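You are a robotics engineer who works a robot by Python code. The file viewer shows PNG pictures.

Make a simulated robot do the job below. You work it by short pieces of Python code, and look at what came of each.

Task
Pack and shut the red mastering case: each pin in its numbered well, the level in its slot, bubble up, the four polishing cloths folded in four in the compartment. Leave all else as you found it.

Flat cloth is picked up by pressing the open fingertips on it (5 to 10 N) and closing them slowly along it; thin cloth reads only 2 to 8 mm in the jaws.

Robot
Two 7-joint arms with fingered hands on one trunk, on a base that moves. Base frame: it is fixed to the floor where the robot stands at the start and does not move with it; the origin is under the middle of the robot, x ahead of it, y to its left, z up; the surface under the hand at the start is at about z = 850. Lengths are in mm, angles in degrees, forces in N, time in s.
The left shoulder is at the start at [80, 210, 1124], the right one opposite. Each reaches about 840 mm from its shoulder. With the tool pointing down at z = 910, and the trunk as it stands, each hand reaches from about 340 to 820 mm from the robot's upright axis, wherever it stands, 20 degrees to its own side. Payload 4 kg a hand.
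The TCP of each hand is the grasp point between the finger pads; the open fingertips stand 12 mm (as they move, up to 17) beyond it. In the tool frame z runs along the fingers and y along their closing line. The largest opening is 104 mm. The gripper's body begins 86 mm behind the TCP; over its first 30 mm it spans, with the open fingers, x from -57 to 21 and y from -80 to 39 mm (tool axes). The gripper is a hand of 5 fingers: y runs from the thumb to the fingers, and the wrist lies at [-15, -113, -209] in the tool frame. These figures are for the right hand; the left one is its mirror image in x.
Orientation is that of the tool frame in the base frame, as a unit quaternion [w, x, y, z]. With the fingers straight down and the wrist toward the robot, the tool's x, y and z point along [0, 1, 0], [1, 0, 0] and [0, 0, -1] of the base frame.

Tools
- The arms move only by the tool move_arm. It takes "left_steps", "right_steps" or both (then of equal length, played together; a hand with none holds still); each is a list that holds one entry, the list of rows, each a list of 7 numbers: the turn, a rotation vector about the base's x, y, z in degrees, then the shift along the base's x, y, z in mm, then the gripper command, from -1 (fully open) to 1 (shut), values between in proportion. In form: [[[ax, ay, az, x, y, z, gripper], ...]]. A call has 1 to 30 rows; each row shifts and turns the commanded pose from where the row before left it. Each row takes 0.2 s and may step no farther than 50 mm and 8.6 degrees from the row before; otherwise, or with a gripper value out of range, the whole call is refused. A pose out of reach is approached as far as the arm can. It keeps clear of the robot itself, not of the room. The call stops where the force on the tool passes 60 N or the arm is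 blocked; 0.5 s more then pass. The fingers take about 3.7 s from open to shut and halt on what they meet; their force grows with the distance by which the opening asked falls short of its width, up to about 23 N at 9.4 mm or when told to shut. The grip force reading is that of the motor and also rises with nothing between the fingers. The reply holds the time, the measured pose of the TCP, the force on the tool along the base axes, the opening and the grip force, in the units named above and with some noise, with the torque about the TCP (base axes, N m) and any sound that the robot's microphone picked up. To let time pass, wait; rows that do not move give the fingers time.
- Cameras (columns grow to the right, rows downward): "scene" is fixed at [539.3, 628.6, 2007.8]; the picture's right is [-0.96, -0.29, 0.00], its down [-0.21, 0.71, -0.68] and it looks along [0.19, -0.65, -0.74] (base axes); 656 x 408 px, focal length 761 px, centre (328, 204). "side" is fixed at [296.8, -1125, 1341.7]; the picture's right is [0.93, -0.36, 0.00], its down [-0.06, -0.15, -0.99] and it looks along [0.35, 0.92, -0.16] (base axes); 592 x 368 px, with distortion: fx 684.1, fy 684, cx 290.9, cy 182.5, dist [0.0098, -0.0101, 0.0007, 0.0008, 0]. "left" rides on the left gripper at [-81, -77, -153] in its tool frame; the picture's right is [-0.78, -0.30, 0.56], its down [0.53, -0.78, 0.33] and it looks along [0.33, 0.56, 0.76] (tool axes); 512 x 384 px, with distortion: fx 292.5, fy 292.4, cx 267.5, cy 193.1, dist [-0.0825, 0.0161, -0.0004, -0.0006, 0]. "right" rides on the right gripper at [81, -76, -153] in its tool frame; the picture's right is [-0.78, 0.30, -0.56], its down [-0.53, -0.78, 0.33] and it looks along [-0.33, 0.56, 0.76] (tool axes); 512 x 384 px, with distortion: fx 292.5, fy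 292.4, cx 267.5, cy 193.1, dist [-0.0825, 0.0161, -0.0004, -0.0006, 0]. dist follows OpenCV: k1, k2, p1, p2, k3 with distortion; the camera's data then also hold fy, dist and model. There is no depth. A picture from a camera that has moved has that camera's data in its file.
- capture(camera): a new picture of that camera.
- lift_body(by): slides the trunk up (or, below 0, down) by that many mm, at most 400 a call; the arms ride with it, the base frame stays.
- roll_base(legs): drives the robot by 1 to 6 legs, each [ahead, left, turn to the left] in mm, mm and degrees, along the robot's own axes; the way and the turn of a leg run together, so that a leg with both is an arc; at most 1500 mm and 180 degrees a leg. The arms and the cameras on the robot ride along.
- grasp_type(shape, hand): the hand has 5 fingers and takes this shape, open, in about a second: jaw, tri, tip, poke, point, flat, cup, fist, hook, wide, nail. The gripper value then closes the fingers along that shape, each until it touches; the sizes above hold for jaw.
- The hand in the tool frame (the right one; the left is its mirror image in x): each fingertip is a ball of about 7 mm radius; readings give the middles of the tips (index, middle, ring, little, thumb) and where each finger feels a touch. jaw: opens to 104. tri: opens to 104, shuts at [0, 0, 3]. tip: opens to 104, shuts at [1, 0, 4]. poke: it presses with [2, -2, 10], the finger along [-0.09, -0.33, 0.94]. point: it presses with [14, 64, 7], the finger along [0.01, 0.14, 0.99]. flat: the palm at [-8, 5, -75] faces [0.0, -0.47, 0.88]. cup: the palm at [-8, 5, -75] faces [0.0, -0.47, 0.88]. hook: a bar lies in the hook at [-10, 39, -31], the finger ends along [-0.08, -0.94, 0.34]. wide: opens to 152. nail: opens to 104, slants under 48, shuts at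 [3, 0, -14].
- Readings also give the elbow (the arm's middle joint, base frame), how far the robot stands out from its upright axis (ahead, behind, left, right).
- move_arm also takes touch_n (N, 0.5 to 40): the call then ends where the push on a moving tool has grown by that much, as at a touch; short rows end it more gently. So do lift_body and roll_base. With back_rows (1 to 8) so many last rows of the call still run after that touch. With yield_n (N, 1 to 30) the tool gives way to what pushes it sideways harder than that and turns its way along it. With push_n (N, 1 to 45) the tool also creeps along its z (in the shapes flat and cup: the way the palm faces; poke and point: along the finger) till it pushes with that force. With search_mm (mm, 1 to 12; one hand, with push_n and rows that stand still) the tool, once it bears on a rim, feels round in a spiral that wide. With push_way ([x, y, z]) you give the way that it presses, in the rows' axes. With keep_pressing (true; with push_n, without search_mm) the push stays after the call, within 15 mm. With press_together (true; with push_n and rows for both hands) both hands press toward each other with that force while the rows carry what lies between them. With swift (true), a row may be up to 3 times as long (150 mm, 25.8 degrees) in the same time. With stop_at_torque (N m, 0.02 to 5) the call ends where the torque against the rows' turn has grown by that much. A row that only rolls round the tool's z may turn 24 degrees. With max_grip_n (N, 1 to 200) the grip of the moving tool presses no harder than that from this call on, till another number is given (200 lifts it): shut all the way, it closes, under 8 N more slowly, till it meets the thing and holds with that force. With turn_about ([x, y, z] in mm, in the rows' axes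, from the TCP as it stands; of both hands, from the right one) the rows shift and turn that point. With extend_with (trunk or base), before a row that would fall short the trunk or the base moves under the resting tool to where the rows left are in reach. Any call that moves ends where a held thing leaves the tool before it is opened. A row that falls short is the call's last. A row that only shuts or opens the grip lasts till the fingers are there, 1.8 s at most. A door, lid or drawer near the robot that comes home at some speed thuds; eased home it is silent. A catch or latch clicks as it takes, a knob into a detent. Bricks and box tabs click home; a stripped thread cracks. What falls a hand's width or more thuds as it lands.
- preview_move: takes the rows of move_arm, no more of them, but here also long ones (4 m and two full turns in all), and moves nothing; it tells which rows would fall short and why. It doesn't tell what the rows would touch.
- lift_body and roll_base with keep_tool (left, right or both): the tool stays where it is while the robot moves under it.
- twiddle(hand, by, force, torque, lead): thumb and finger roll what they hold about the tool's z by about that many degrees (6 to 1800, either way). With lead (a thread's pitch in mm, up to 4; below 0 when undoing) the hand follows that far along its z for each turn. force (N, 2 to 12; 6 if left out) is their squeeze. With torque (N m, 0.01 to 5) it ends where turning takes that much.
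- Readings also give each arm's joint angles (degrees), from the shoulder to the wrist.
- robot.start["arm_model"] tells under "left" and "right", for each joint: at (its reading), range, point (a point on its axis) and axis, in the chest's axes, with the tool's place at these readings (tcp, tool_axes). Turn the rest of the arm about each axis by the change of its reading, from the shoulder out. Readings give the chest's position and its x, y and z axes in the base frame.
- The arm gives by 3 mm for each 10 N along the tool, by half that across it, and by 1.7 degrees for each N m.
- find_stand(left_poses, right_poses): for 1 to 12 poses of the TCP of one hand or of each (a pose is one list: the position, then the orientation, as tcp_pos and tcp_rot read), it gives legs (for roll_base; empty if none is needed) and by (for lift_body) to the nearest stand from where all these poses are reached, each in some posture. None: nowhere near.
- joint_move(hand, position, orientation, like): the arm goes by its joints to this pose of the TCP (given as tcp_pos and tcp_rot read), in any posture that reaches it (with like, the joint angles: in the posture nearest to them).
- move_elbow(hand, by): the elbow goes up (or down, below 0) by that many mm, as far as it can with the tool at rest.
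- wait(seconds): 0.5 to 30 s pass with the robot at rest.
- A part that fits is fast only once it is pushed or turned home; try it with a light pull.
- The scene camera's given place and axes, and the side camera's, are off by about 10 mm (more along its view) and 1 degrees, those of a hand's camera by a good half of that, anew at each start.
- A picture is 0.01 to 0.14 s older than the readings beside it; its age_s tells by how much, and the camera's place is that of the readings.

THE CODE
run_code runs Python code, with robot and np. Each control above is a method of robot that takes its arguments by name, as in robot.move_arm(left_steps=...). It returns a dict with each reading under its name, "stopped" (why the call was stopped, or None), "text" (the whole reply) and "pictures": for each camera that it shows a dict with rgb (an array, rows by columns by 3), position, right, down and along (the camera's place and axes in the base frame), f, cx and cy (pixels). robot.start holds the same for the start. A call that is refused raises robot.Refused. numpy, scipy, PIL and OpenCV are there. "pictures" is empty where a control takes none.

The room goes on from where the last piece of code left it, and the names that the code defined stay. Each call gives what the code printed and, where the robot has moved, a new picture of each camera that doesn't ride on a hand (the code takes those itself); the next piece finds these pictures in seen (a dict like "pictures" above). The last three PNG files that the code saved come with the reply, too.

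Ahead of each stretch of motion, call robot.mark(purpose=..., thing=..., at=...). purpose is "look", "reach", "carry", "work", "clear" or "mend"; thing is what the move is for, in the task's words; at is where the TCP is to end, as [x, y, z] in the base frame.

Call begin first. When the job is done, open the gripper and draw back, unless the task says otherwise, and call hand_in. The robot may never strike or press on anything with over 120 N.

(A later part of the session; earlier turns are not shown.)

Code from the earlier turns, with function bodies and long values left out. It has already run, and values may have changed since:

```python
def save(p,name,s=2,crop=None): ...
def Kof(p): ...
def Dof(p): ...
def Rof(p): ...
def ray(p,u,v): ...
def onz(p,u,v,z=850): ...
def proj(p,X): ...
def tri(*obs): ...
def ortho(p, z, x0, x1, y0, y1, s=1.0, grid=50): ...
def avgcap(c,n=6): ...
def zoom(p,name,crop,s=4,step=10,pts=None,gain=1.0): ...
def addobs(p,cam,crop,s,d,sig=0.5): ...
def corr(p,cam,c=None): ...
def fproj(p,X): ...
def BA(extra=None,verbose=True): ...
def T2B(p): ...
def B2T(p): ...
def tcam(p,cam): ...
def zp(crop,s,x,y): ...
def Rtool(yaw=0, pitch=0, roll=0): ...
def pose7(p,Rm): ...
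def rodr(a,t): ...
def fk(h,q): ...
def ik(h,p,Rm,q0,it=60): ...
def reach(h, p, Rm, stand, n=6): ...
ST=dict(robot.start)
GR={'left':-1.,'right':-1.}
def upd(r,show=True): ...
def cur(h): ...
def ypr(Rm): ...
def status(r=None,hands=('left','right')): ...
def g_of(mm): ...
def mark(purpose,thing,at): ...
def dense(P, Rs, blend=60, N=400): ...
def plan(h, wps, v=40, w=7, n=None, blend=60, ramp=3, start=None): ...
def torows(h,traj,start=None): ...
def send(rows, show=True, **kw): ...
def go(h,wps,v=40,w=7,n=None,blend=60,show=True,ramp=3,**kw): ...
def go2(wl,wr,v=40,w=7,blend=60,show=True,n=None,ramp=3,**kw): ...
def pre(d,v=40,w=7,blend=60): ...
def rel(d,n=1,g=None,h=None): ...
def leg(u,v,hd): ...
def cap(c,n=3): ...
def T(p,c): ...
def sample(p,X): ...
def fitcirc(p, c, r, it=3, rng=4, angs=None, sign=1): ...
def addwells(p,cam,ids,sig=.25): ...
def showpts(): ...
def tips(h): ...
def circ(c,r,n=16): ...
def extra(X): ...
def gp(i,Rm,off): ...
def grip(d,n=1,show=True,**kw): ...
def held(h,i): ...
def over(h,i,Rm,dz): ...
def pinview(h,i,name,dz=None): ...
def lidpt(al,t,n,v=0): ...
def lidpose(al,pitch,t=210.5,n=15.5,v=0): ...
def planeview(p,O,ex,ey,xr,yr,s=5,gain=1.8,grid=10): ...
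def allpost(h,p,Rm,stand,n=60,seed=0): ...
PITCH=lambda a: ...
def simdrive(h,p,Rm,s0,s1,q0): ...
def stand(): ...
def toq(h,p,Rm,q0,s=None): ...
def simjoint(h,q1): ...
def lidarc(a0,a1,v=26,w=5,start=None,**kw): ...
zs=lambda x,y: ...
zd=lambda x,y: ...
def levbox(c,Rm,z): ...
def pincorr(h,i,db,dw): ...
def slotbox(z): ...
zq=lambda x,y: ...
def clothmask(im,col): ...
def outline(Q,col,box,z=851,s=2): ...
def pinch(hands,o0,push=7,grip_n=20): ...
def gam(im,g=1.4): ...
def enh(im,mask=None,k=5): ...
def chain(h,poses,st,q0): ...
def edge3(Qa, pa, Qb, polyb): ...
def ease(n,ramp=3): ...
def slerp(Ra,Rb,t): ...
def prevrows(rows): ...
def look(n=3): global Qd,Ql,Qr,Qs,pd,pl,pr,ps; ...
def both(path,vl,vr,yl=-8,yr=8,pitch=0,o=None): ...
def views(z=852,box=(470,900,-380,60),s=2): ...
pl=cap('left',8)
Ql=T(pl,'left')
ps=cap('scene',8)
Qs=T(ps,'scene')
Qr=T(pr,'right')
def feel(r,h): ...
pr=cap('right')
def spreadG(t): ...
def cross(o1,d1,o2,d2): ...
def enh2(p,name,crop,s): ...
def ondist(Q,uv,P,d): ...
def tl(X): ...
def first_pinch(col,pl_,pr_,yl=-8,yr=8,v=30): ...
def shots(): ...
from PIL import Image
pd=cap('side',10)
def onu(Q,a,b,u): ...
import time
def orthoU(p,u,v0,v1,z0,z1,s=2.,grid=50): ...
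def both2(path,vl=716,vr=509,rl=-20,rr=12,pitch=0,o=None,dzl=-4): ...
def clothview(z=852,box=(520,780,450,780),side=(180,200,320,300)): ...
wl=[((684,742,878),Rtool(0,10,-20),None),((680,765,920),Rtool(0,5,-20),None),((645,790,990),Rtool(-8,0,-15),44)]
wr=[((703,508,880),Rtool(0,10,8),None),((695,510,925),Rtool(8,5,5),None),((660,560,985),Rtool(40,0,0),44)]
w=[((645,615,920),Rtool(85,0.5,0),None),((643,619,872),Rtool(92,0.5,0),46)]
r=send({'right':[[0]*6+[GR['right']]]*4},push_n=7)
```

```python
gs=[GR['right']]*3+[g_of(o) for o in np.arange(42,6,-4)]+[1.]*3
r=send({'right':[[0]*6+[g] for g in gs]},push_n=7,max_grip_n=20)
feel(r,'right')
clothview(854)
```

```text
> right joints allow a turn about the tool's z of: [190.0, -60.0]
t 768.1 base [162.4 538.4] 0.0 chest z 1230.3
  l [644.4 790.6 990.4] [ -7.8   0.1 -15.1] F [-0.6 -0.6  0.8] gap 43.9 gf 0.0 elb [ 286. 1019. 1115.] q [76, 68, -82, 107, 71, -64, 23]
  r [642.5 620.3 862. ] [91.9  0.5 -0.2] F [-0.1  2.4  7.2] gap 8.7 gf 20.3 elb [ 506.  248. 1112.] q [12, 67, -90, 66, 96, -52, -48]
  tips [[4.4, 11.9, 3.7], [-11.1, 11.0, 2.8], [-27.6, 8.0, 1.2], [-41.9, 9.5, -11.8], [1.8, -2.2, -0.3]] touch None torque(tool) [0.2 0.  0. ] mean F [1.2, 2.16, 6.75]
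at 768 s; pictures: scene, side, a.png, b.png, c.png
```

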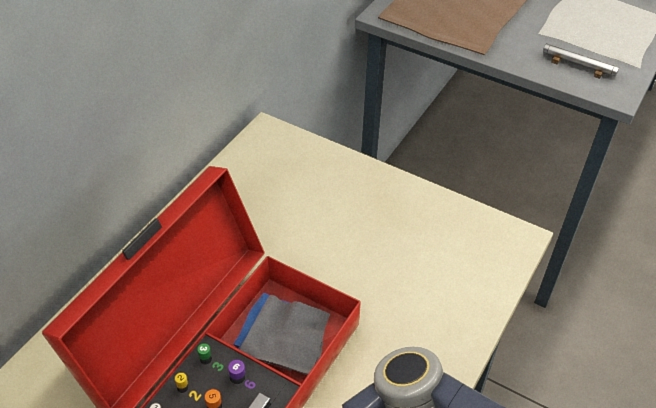

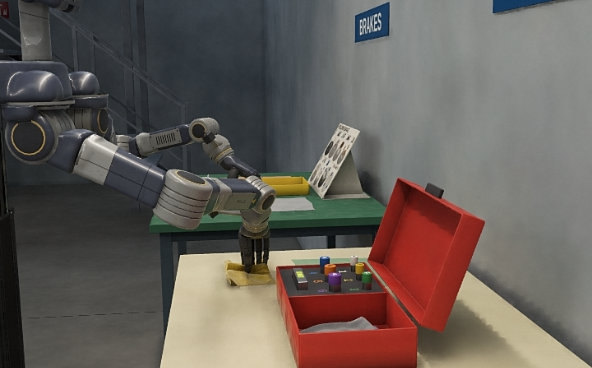

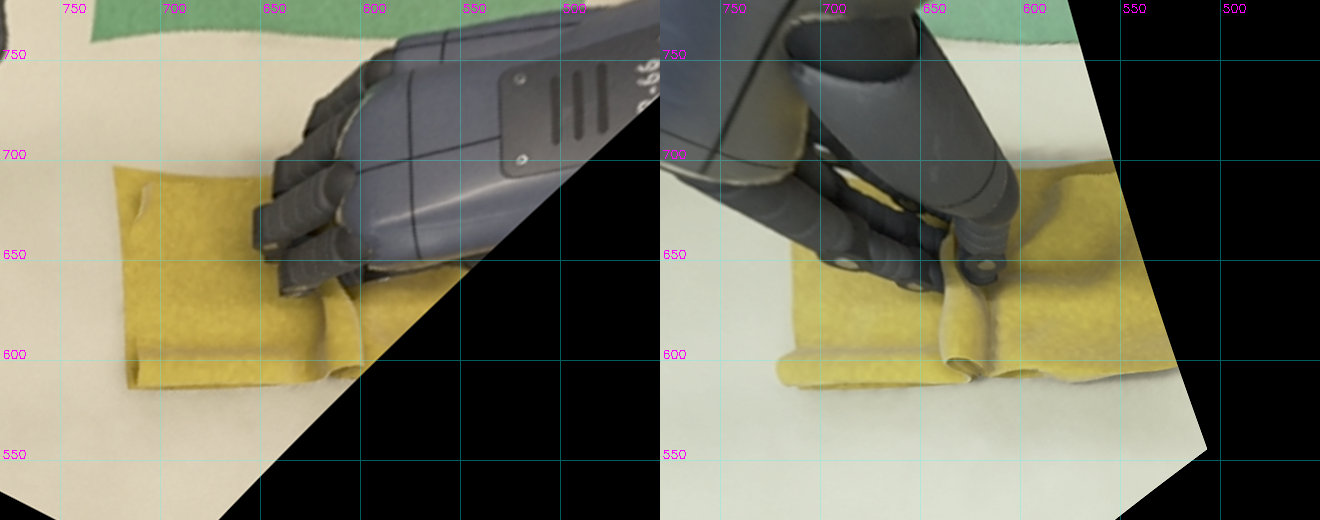

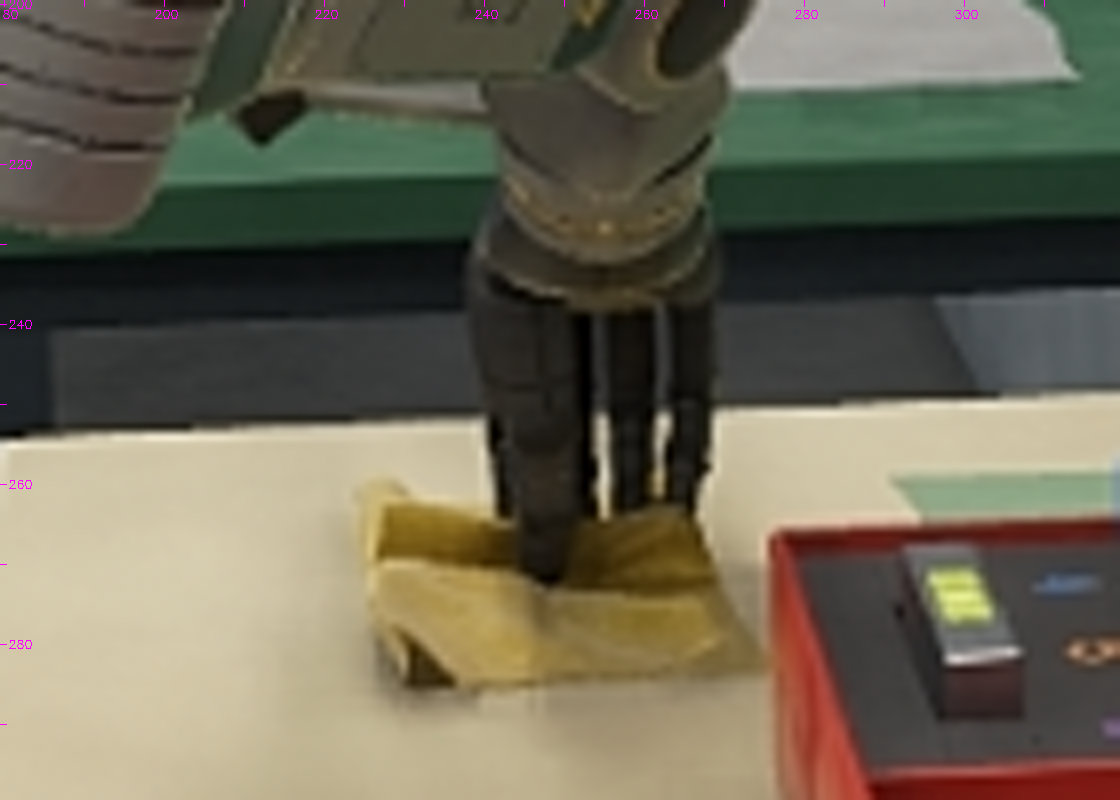

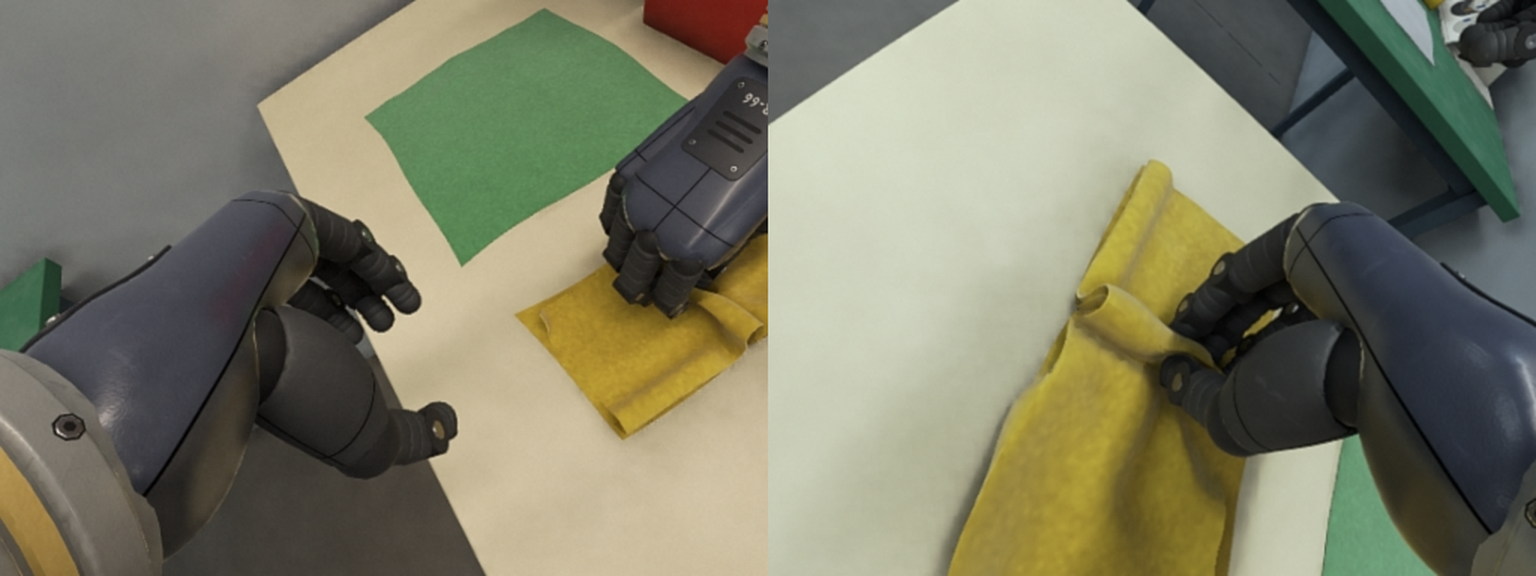

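```python
mark('carry','yellow polishing cloth',(642,620,1005))
r=go('right',[((642.5,620,900),None,None),((642,618,1005),Rtool(88,0,0),None)],v=22,blend=20)
time.sleep(0.5)
look(3)
zoom(pd,'b.png',(190,180,310,300),7,gain=1.0)
Image.fromarray(np.hstack([pl['rgb'],pr['rgb']])).resize((1536,576),Image.LANCZOS).save('c.png')
```

```text
> right joints allow a turn about the tool's z of: [190.0, -80.0]
t 770.5 base [162.4 538.4] 0.0 chest z 1230.3
  l [644.7 790.5 990.3] [ -7.8   0.1 -15.1] F [-0.   0.4  0.7] gap 43.9 gf 0.0 elb [ 286. 1019. 1115.] q [77, 68, -82, 107, 71, -64, 24]
  r [ 641.9  617.5 1002.3] [88.5 -0.   0.2] F [-0.3  1.1 -0.9] gap 6.9 gf 20.1 elb [ 522.  232. 1186.] q [14, 82, -83, 76, 99, -62, -32]
at 771 s; pictures: scene, side, b.png, c.png
```

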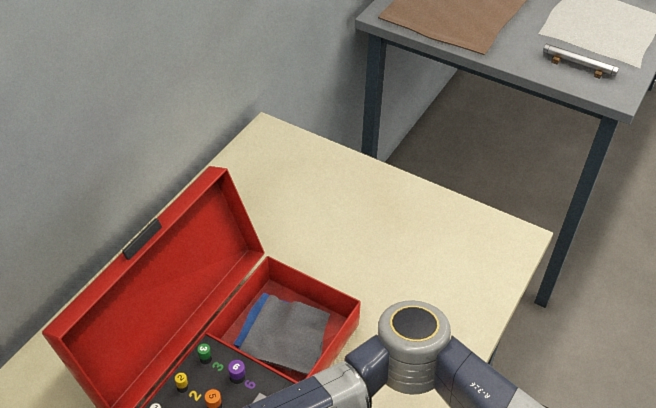

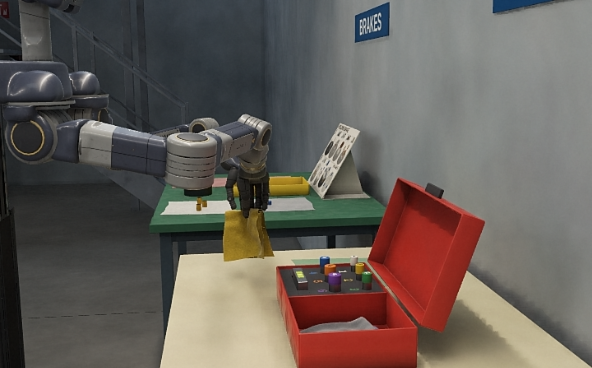

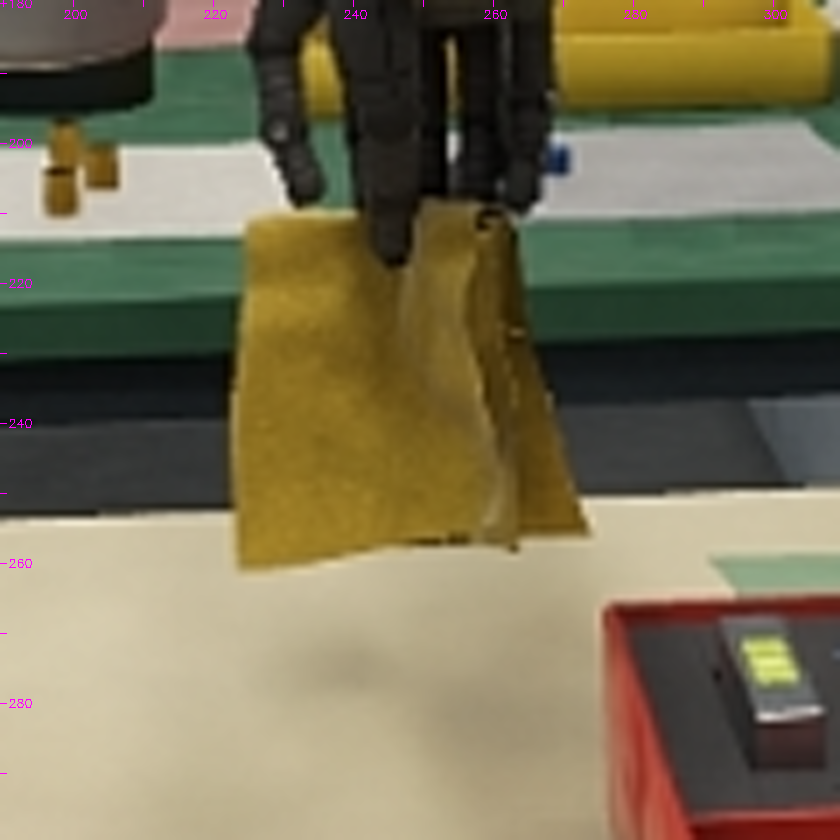

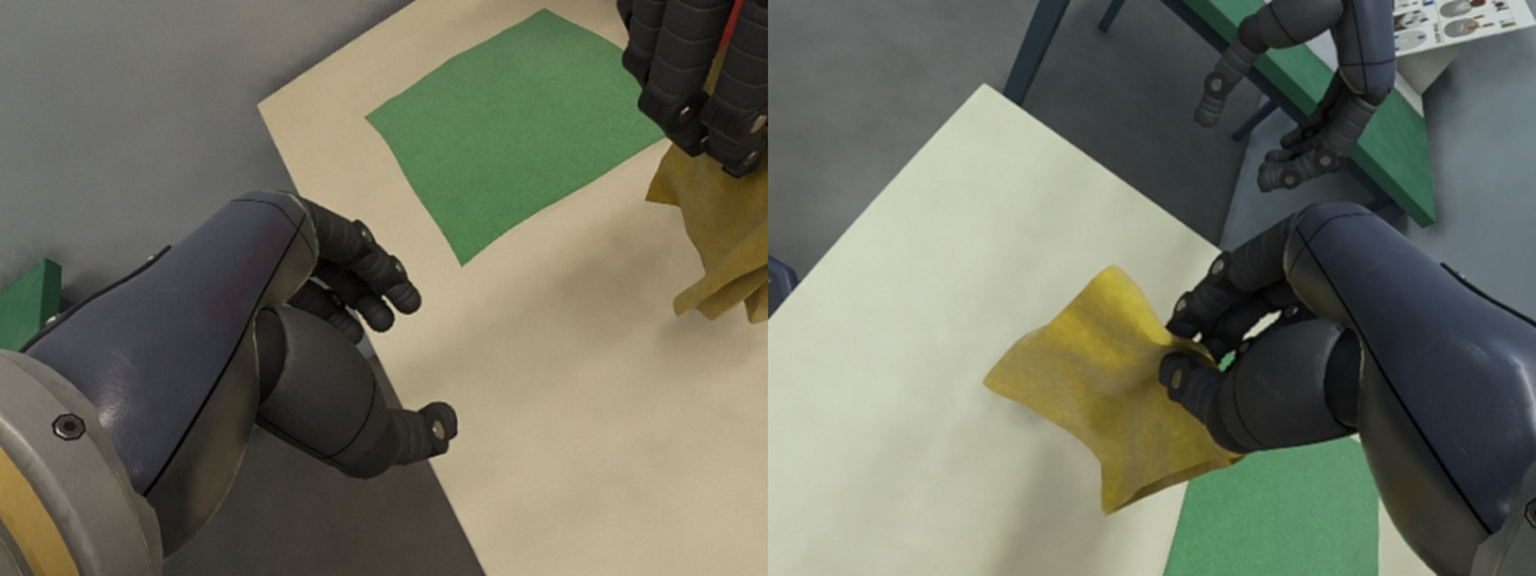

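```python
w=[((622,470,1012),Rtool(50,0,0),None),((628,250,1010),Rtool(8,0,0),None),((642,133,1005),Rtool(0,0,0),None)]
pre({'right':w},v=38,w=7)
mark('carry','yellow polishing cloth',(826,133,897))
r=go('right',w,v=38,w=7,blend=70)
time.sleep(0.4)
look(3)
zoom(pd,'b.png',(210,210,330,340),7,gain=1.0)
zoom(pr,'a.png',(130,150,380,384),4,gain=1.2)
zoom(ps,'c.png',(230,250,440,400),5,gain=1.2)
```

```text
18 rows: every row is in reach
right fingertips at the last pose, as now bent (base frame): [[669.0, -31.0, 1001.0], [661.0, -47.0, 1002.0], [654.0, -62.0, 1004.0], [652.0, -78.0, 1017.0], [654.0, -32.0, 1005.0]]
  > right joints allow a turn about the tool's z of: [170.0, -170.0]
t 775.9 base [162.4 538.4] 0.0 chest z 1230.6
  l [644.8 789.1 990.1] [ -7.9   0.  -15.1] F [-0.7  1.   1.7] gap 43.9 gf 0.0 elb [ 287. 1019. 1115.] q [76, 68, -82, 106, 71, -63, 23]
  r [ 642.6  132.8 1005.2] [-0.6 -0.1 -0.2] F [ 0.7  0.4 -1.2] gap 6.7 gf 20.1 elb [ 241.   26. 1215.] q [86, 87, -91, 100, 76, -54, 19]
at 776 s; pictures: scene, side, b.png, a.png, c.png
```

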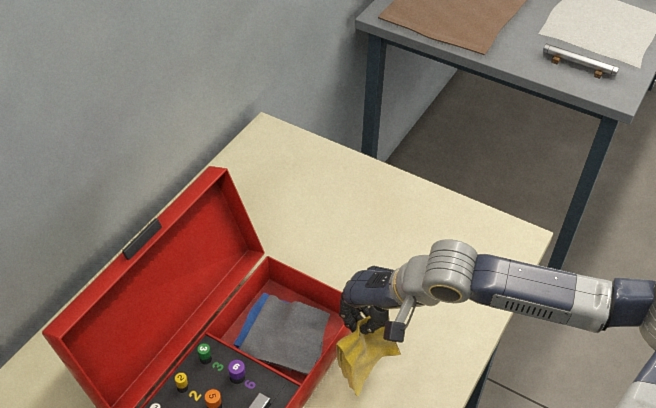

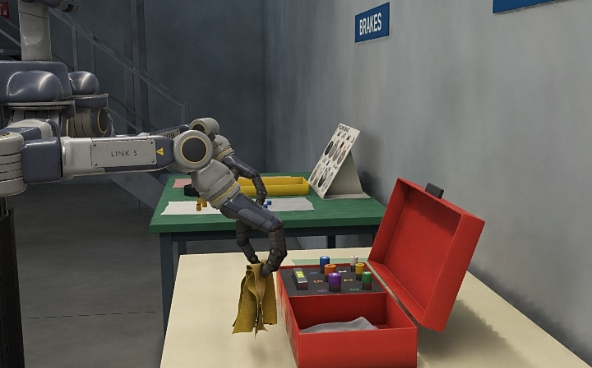

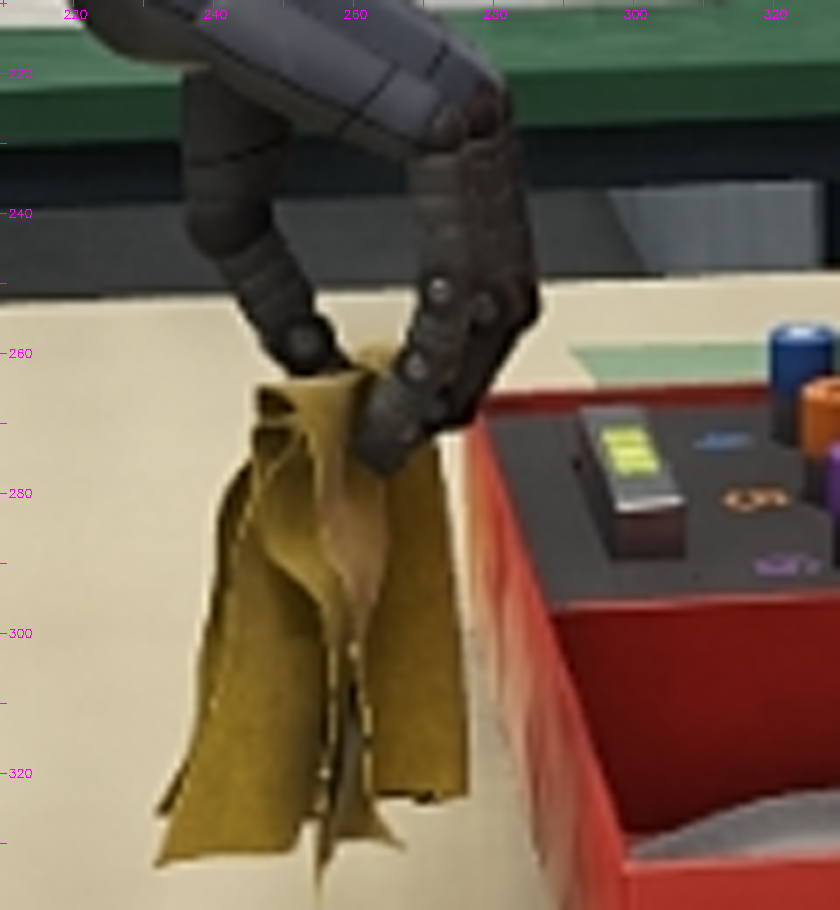

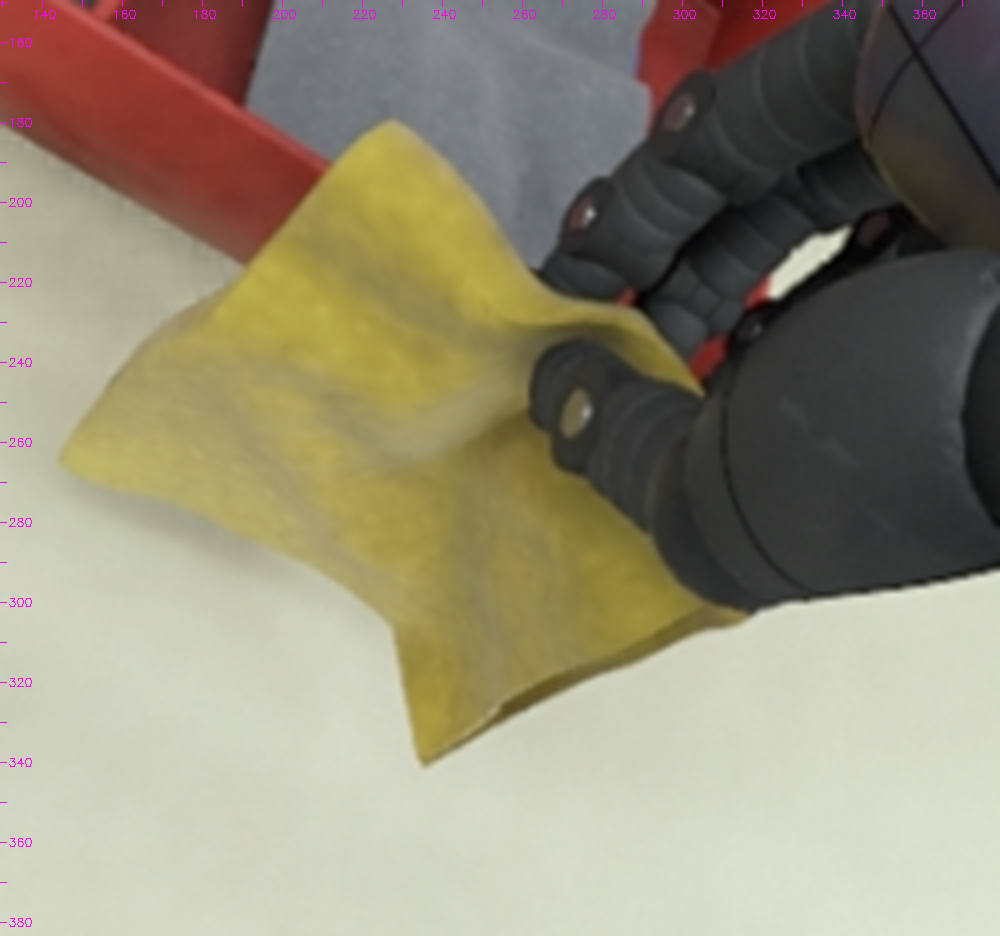

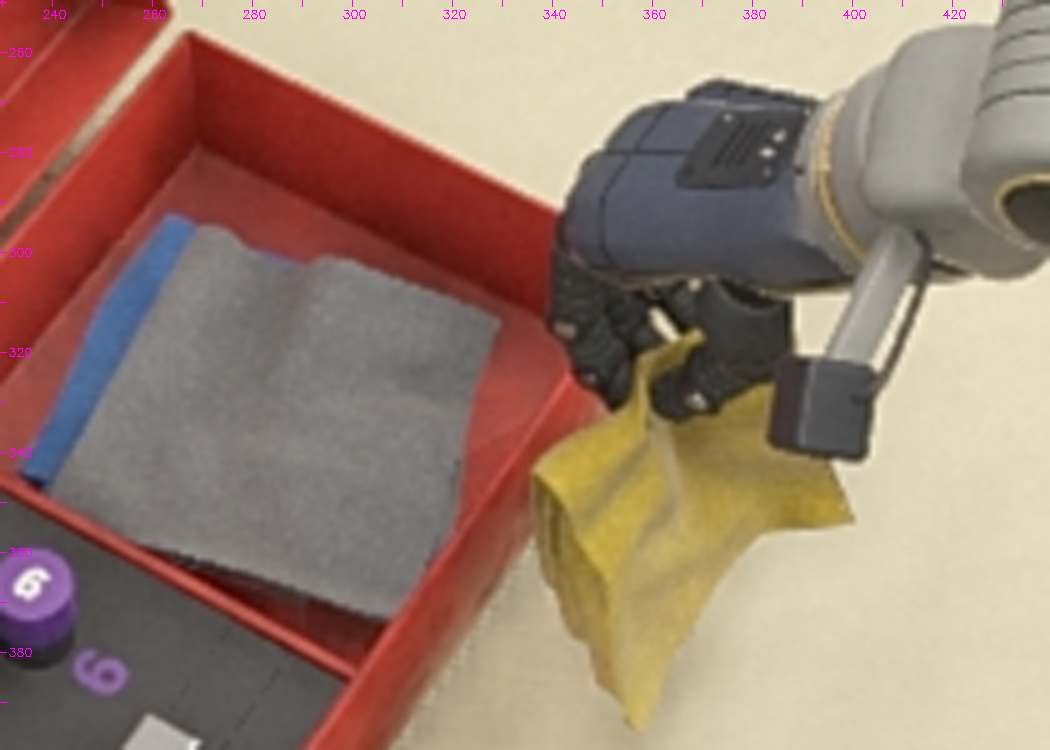

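```python
Ry=Rtool(12,0,0)
w=[((660,133,995),Rtool(8,0,0),None),((705,133,968),Ry,None),((748,133,931),Ry,None),((785,133,908),Ry,None),((820,133,898),Ry,None)]
pre({'right':w},v=22,blend=30)
r=go('right',w,v=22,blend=30)
look(3)
zoom(pr,'a.png',(100,130,380,384),4,gain=1.3)
zoom(ps,'b.png',(225,255,365,385),6,gain=1.3)
zoom(pd,'c.png',(290,280,420,345),8,gain=1.3)
```

```text
13 rows: every row is in reach
right fingertips at the last pose, as now bent (base frame): [[839.0, -72.0, 894.0], [835.0, -90.0, 895.0], [832.0, -106.0, 897.0], [833.0, -122.0, 910.0], [825.0, -78.0, 898.0]]
  > right joints allow a turn about the tool's z of: [110.0, -30.0]
t 779.3 base [162.4 538.4] 0.0 chest z 1230.2
  l [644.9 789.3 990. ] [ -7.8   0.1 -15.1] F [-0.7  1.1  1.7] gap 43.9 gf 0.1 elb [ 286. 1019. 1114.] q [77, 68, -82, 107, 71, -63, 24]
  r [820.4 132.6 897.3] [12.2 -0.   0.2] F [ 1.9  1.8 -0.6] gap 6.7 gf 20.0 elb [ 412.   92. 1149.] q [50, 74, -87, 46, 90, -46, -22]
at 779 s; pictures: scene, side, a.png, b.png, c.png
```

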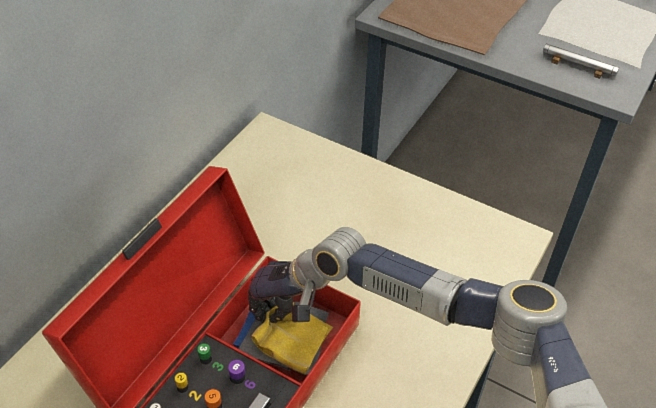

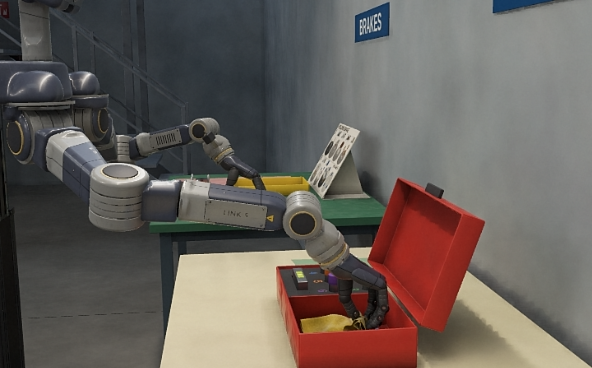

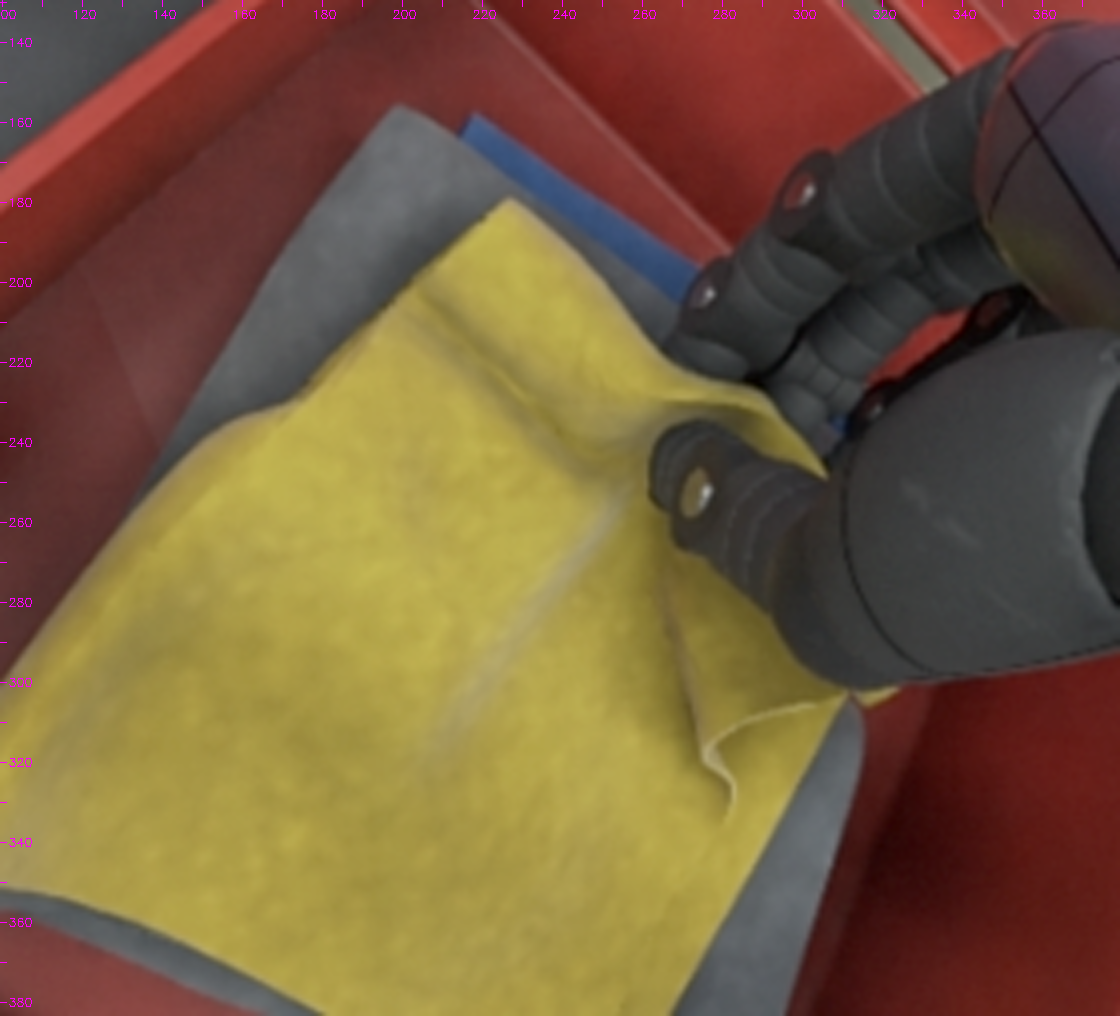

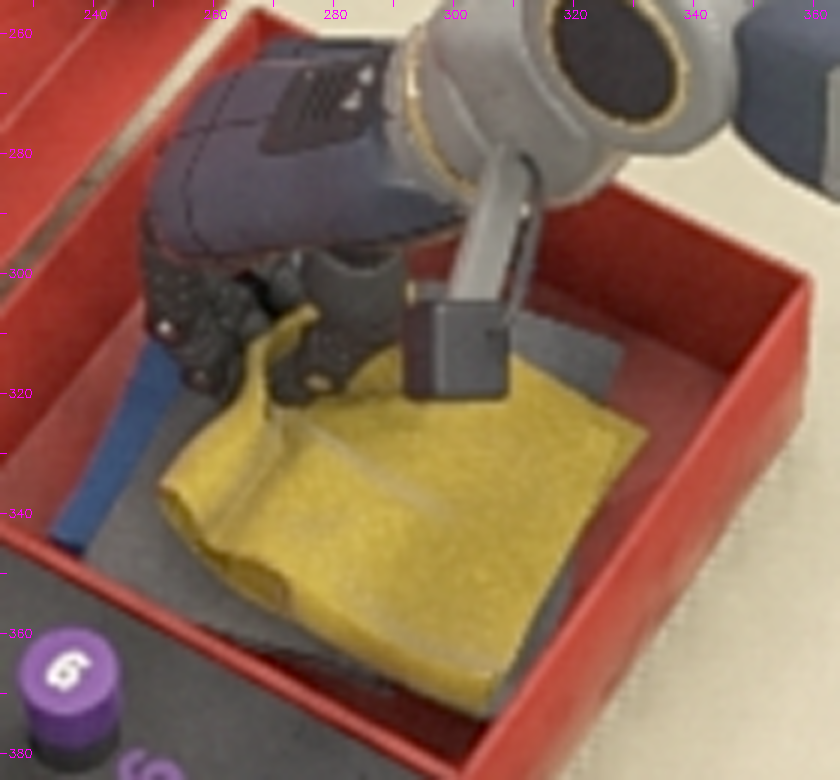

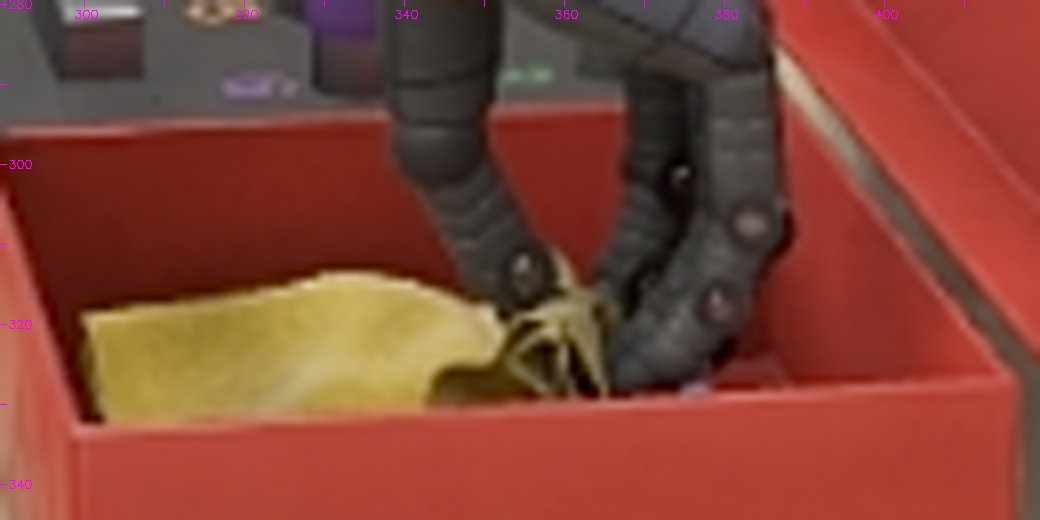

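```python
r=send({'right':rel((6,0,-1),1,None,'right')+rel((7,0,-1),3,g_of(26),'right')},show=False)
mark('clear','yellow polishing cloth',(765,125,1020))
r=go('right',[((836,130,906),Ry,None),((842,128,940),Rtool(8,0,0),None),((765,125,1020),Rtool(0,0,0),44)],v=30,blend=20)
look(4)
zoom(pr,'a.png',(100,150,280,345),5,gain=1.5)
zoom(pd,'b.png',(290,280,420,345),8,gain=1.3)
Image.fromarray(np.hstack([gam(ortho(Qr,888,680,910,20,250,3)),gam(ortho(Qs,888,680,910,20,250,3))])).save('c.png')
```

```text
> right joints allow a turn about the tool's z of: [130.0, -70.0]
t 782.9 base [162.4 538.4] 0.0 chest z 1229.9
  l [645.  789.3 990. ] [ -7.9   0.  -15.1] F [0.1 0.7 1.6] gap 43.9 gf 0.1 elb [ 287. 1019. 1114.] q [76, 68, -82, 107, 71, -64, 24]
  r [ 764.2  124.9 1020.1] [ 0.1 -0.3  0.1] F [0.8 0.4 0.6] gap 43.9 gf 0.0 elb [ 355.   48. 1229.] q [64, 90, -89, 72, 84, -54, 10]
at 783 s; pictures: scene, side, a.png, b.png, c.png
```

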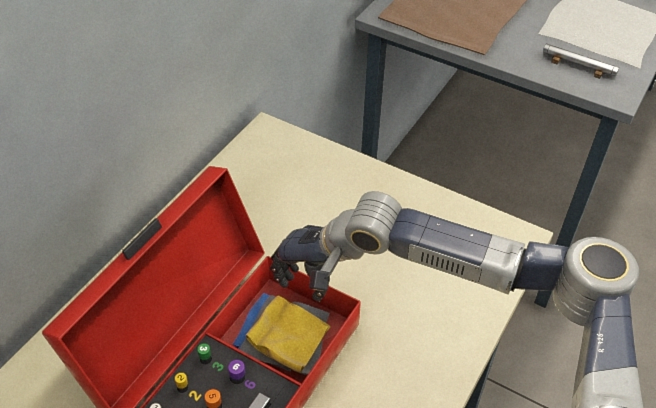

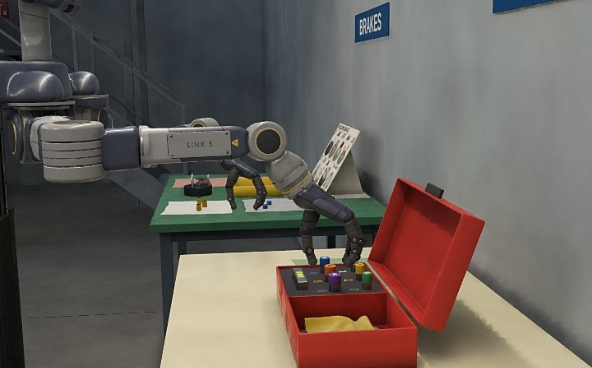

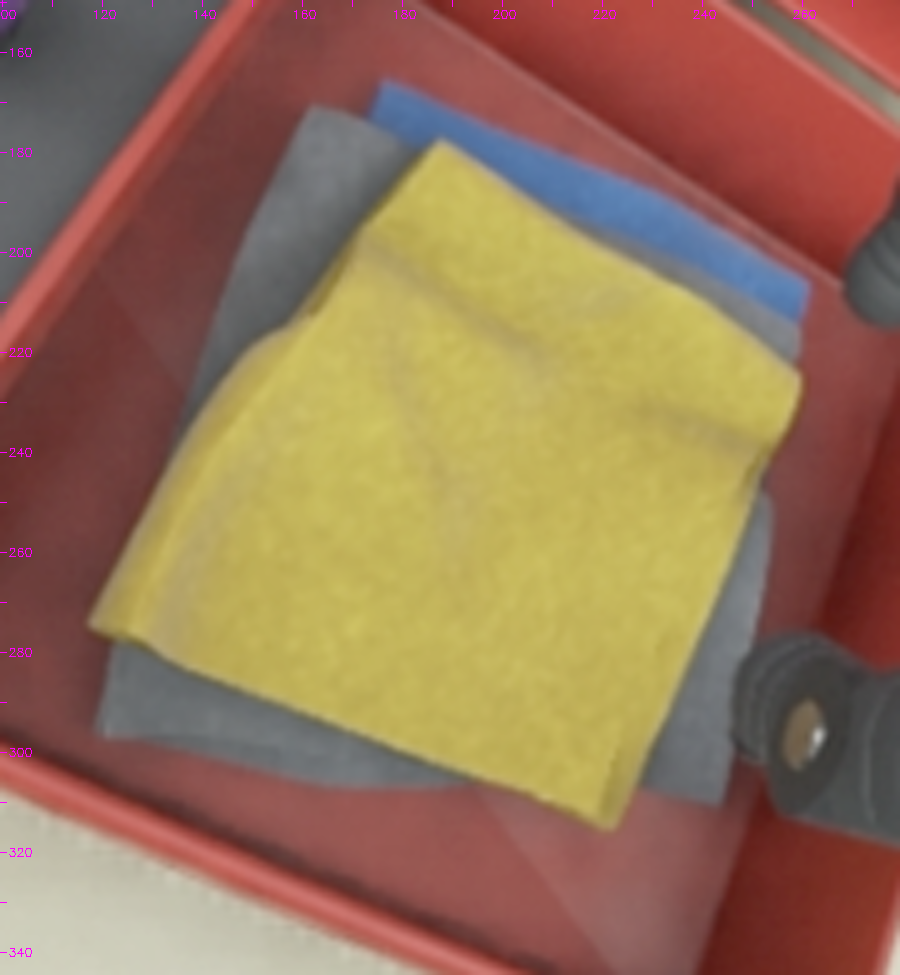

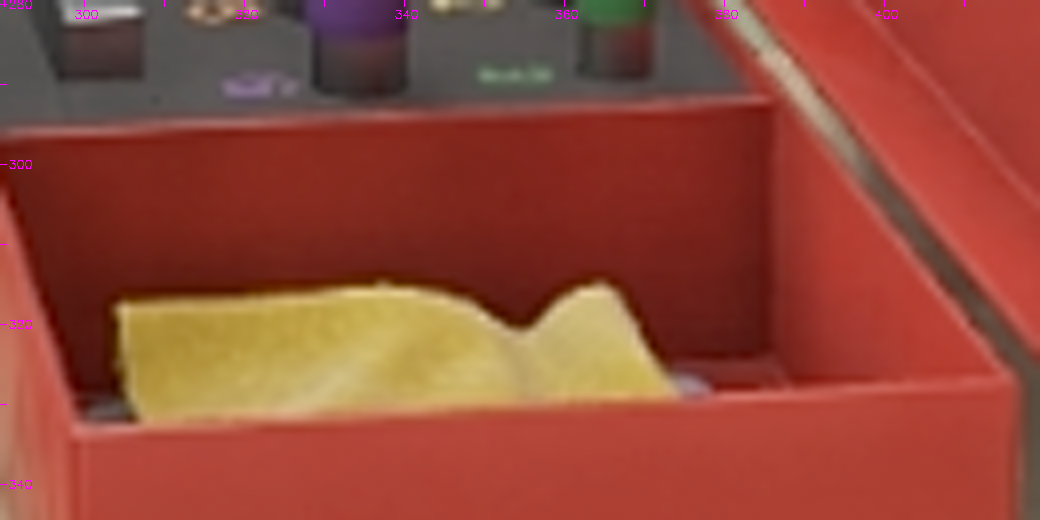

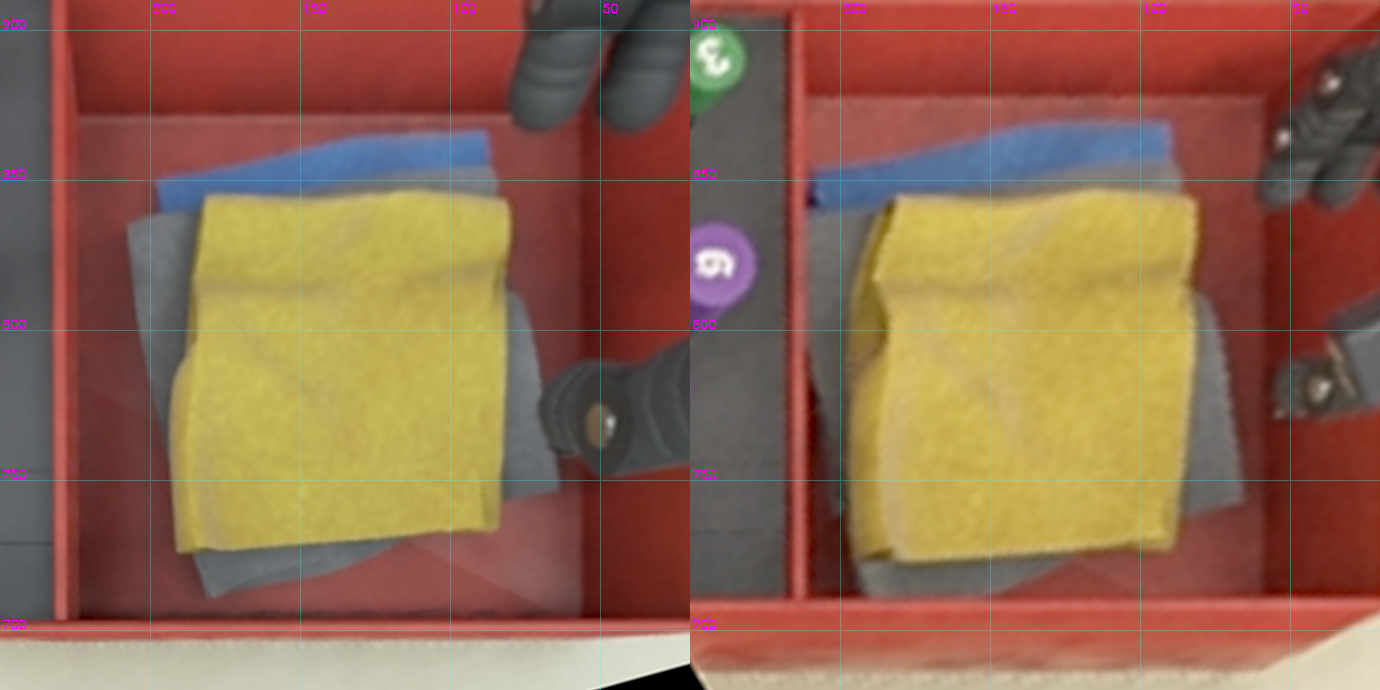

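```python
Image.fromarray(gam(ortho(Ql,852,720,1050,420,780,2.5))).save('a.png')
st=(260,537,0.,1230)
print(ST['right_joints'] if 'right_joints' in ST else [k for k in ST])
qr=[64,90,-89,72,84,-54,10];ql=[76,68,-82,107,71,-64,24]
q=chain('right',[((860,501,1010),Rtool(8,0,0)),((880,501,862),Rtool(8,0,0)),((880,501,1000),Rtool(8,0,0)),((765,501,872),Rtool(8,0,0)),((790,540,980),Rtool(45,0,0)),((820,600,862),Rtool(90,0,0)),((800,600,1005),Rtool(85,0,0)),((650,500,1012),Rtool(50,0,0)),((635,250,1010),Rtool(8,0,0)),((642,133,1015),Rtool(0,0,0)),((820,133,910),Rtool(12,0,0))],st,qr)
q=chain('left',[((860,700,1010),Rtool(-8,0,0)),((886,700,862),Rtool(-8,0,0)),((886,700,1000),Rtool(-8,0,0)),((770,700,872),Rtool(-8,0,0)),((800,790,990),Rtool(-8,0,-15))],st,ql)
```

```text
['stopped', 'text', 'clock', 'left_tcp_pos', 'left_tcp_rot', 'left_contact_force', 'left_ft_torque', 'left_finger_gap', 'left_gripper_force', 'left_shape', 'left_fingertips', 'left_joint angles', 'left_elbow', 'right_tcp_pos', 'right_tcp_rot', 'right_contact_force', 'right_ft_torque', 'right_finger_gap', 'right_gripper_force', 'right_shape', 'right_fingertips', 'right_joint angles', 'right_elbow', 'trunk travel left (down, up)', 'robot x, y, heading', 'stands out', 'chest position', 'chest axes', 'pictures', 'arm_model', "left joints allow a turn about the tool's z of", "right joints allow a turn about the tool's z of", 'left_mean force', 'left_touch', 'right_mean force', 'right_touch', 'stopped in row 10 (left hand)', 'stopped in row 6 (right hand)', 'stopped in row 9 (left hand)', 'stopped in row 9 (right hand)', 'stopped in row 10 (right hand)', 'stopped in row 5 (left hand)', 'stopped in row 6 (left hand)', 'stopped in row 5 (right hand)', 'stopped in row 2 (left hand)', 'stopped in row 12 (left hand)', 'stopped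 in row 4 (left hand)']
    r [ 860  501 1010] [ 8. -0.  0.] err 0.0 q [ 20.  93. -96.  79.  63. -63.  60.] elb [ 611.  205. 1249.]
    r [880 501 862] [ 8. -0.  0.] err 0.0 q [  15.   77. -106.   66.   50.  -48.   64.] elb [ 616.  232. 1172.]
    r [ 880  501 1000] [ 8. -0.  0.] err 0.0 q [ 18.  92. -98.  74.  64. -60.  57.] elb [ 615.  215. 1246.]
    r [765 501 872] [ 8. -0.  0.] err 0.0 q [  23.   80. -113.   94.   38.  -59.   85.] elb [ 602.  194. 1187.]
    r [790 540 980] [45. -0.  0.] err 0.1 q [  24.   98. -108.   88.   84.  -38.   25.] elb [ 599.  190. 1281.]
    r [820 600 862] [90. -0.  0.] err 0.0 q [  4.  73. -92.  42. 114. -56. -66.] elb [ 621.  287. 1142.]
    r [ 800  600 1005] [85. -0.  0.] err 0.2 q [ 12.  89. -92.  62. 114. -59. -43.] elb [ 625.  244. 1225.]
    r [ 650  500 1012] [50. -0.  0.] err 0.0 q [  40.  112. -106.  120.   76.  -34.   43.] elb [ 536.  136. 1349.]
    r [ 635  250 1010] [ 8. -0.  0.] err 0.0 q [  89.  120. -109.  130.   70.  -27.   50.] elb [ 322.   70. 1384.]
    r [ 642  133 1015] [ 0. -0.  0.] err 0.0 q [  98.  121. -114.  116.  104.  -21.   11.] elb [ 281.   79. 1390.]
    r [820 133 910] [12. -0.  0.] err 0.0 q [  66.   91. -116.   74.  107.  -29.  -12.] elb [ 444.   48. 1248.]
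    l [ 860  700 1010] [-8. -0.  0.] err 0.0 q [ 40.  80. -81.  85.  57. -68.  39.] elb [ 551.  952. 1175.]
    l [886 700 862] [-8. -0.  0.] err 0.0 q [ 36.  66. -91.  70.  45. -50.  38.] elb [ 548.  924. 1108.]
    l [ 886  700 1000] [-8. -0.  0.] err 0.0 q [ 37.  80. -82.  78.  58. -65.  36.] elb [ 562.  939. 1175.]
    l [770 700 872] [-8. -0.  0.] err 0.0 q [  53.   63. -101.  100.   33.  -60.   52.] elb [ 483.  974. 1096.]
    l [800 790 990] [ -8.  -0. -15.] err 0.1 q [ 66.  77. -87.  93.  78. -54.  23.] elb [ 437. 1023. 1164.]
at 783 s; pictures: a.png
```

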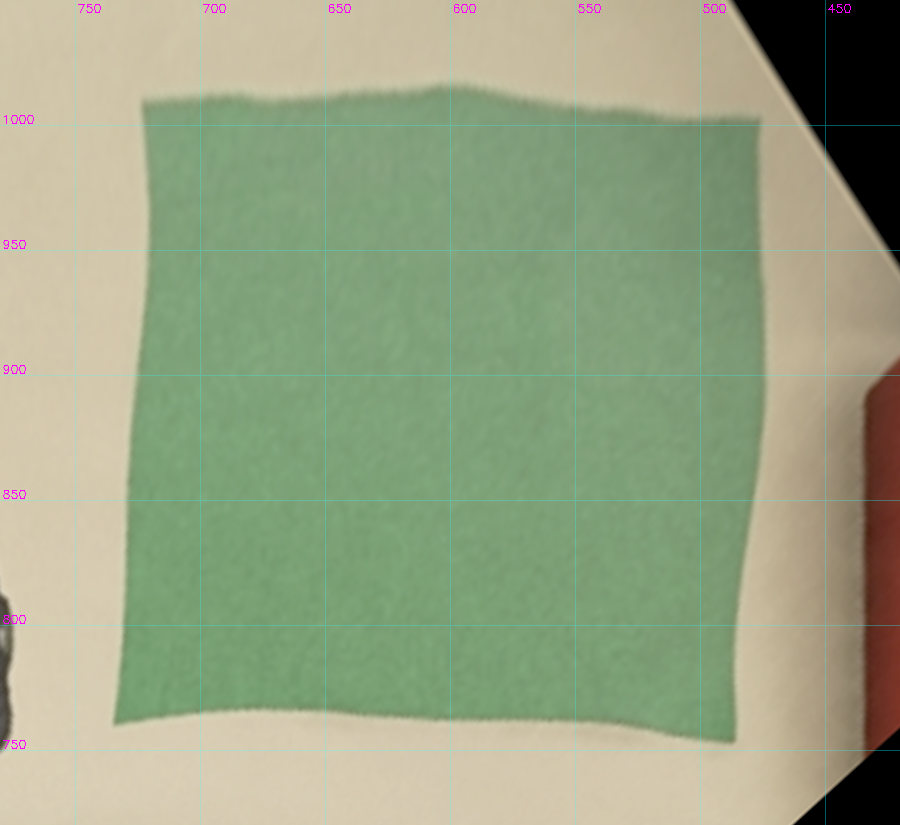

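```python
mark('reach','green polishing cloth',(879,501,866))
wr=[((765,400,1015),Rtool(3,0,0),None),((775,501,985),Rtool(4.5,0.4,0),44)]
wl=[((783,702,985),Rtool(-9.5,0.8,0),44)]
pre({'left':wl,'right':wr},v=40)
r=go2(wl,wr,v=40,show=False)
r=robot.roll_base(legs=[leg(242,538.4,0)]);upd(r,True)
look(3)
Image.fromarray(np.hstack([gam(ortho(Ql,852,720,1050,420,780,2)),gam(ortho(Qr,852,720,1050,420,780,2))])).save('a.png')
```

```text
13 rows: every row is in reach
left fingertips at the last pose, as now bent (base frame): [[959.0, 465.0, 981.0], [966.0, 481.0, 981.0], [973.0, 496.0, 985.0], [980.0, 509.0, 997.0], [907.0, 495.0, 982.0]]
right fingertips at the last pose, as now bent (base frame): [[906.0, 290.0, 981.0], [903.0, 273.0, 981.0], [900.0, 257.0, 984.0], [899.0, 242.0, 997.0], [847.0, 294.0, 982.0]]
t 788.2 base [243.1 533.9] 0.0 chest z 1230.0
  l [862. 702. 985.] [-9.6  1.  -0.2] F [-0.5  0.6  1.5] gap 43.9 gf 0.2 elb [ 533.  947. 1159.] q [40, 77, -82, 82, 55, -63, 35]
  r [854.3 500.1 985.1] [ 4.4  0.4 -0. ] F [-0.8  2.4 -0.7] gap 43.9 gf 0.0 elb [ 598.  212. 1232.] q [18, 90, -97, 77, 58, -63, 64]
at 788 s; pictures: scene, side, a.png
```

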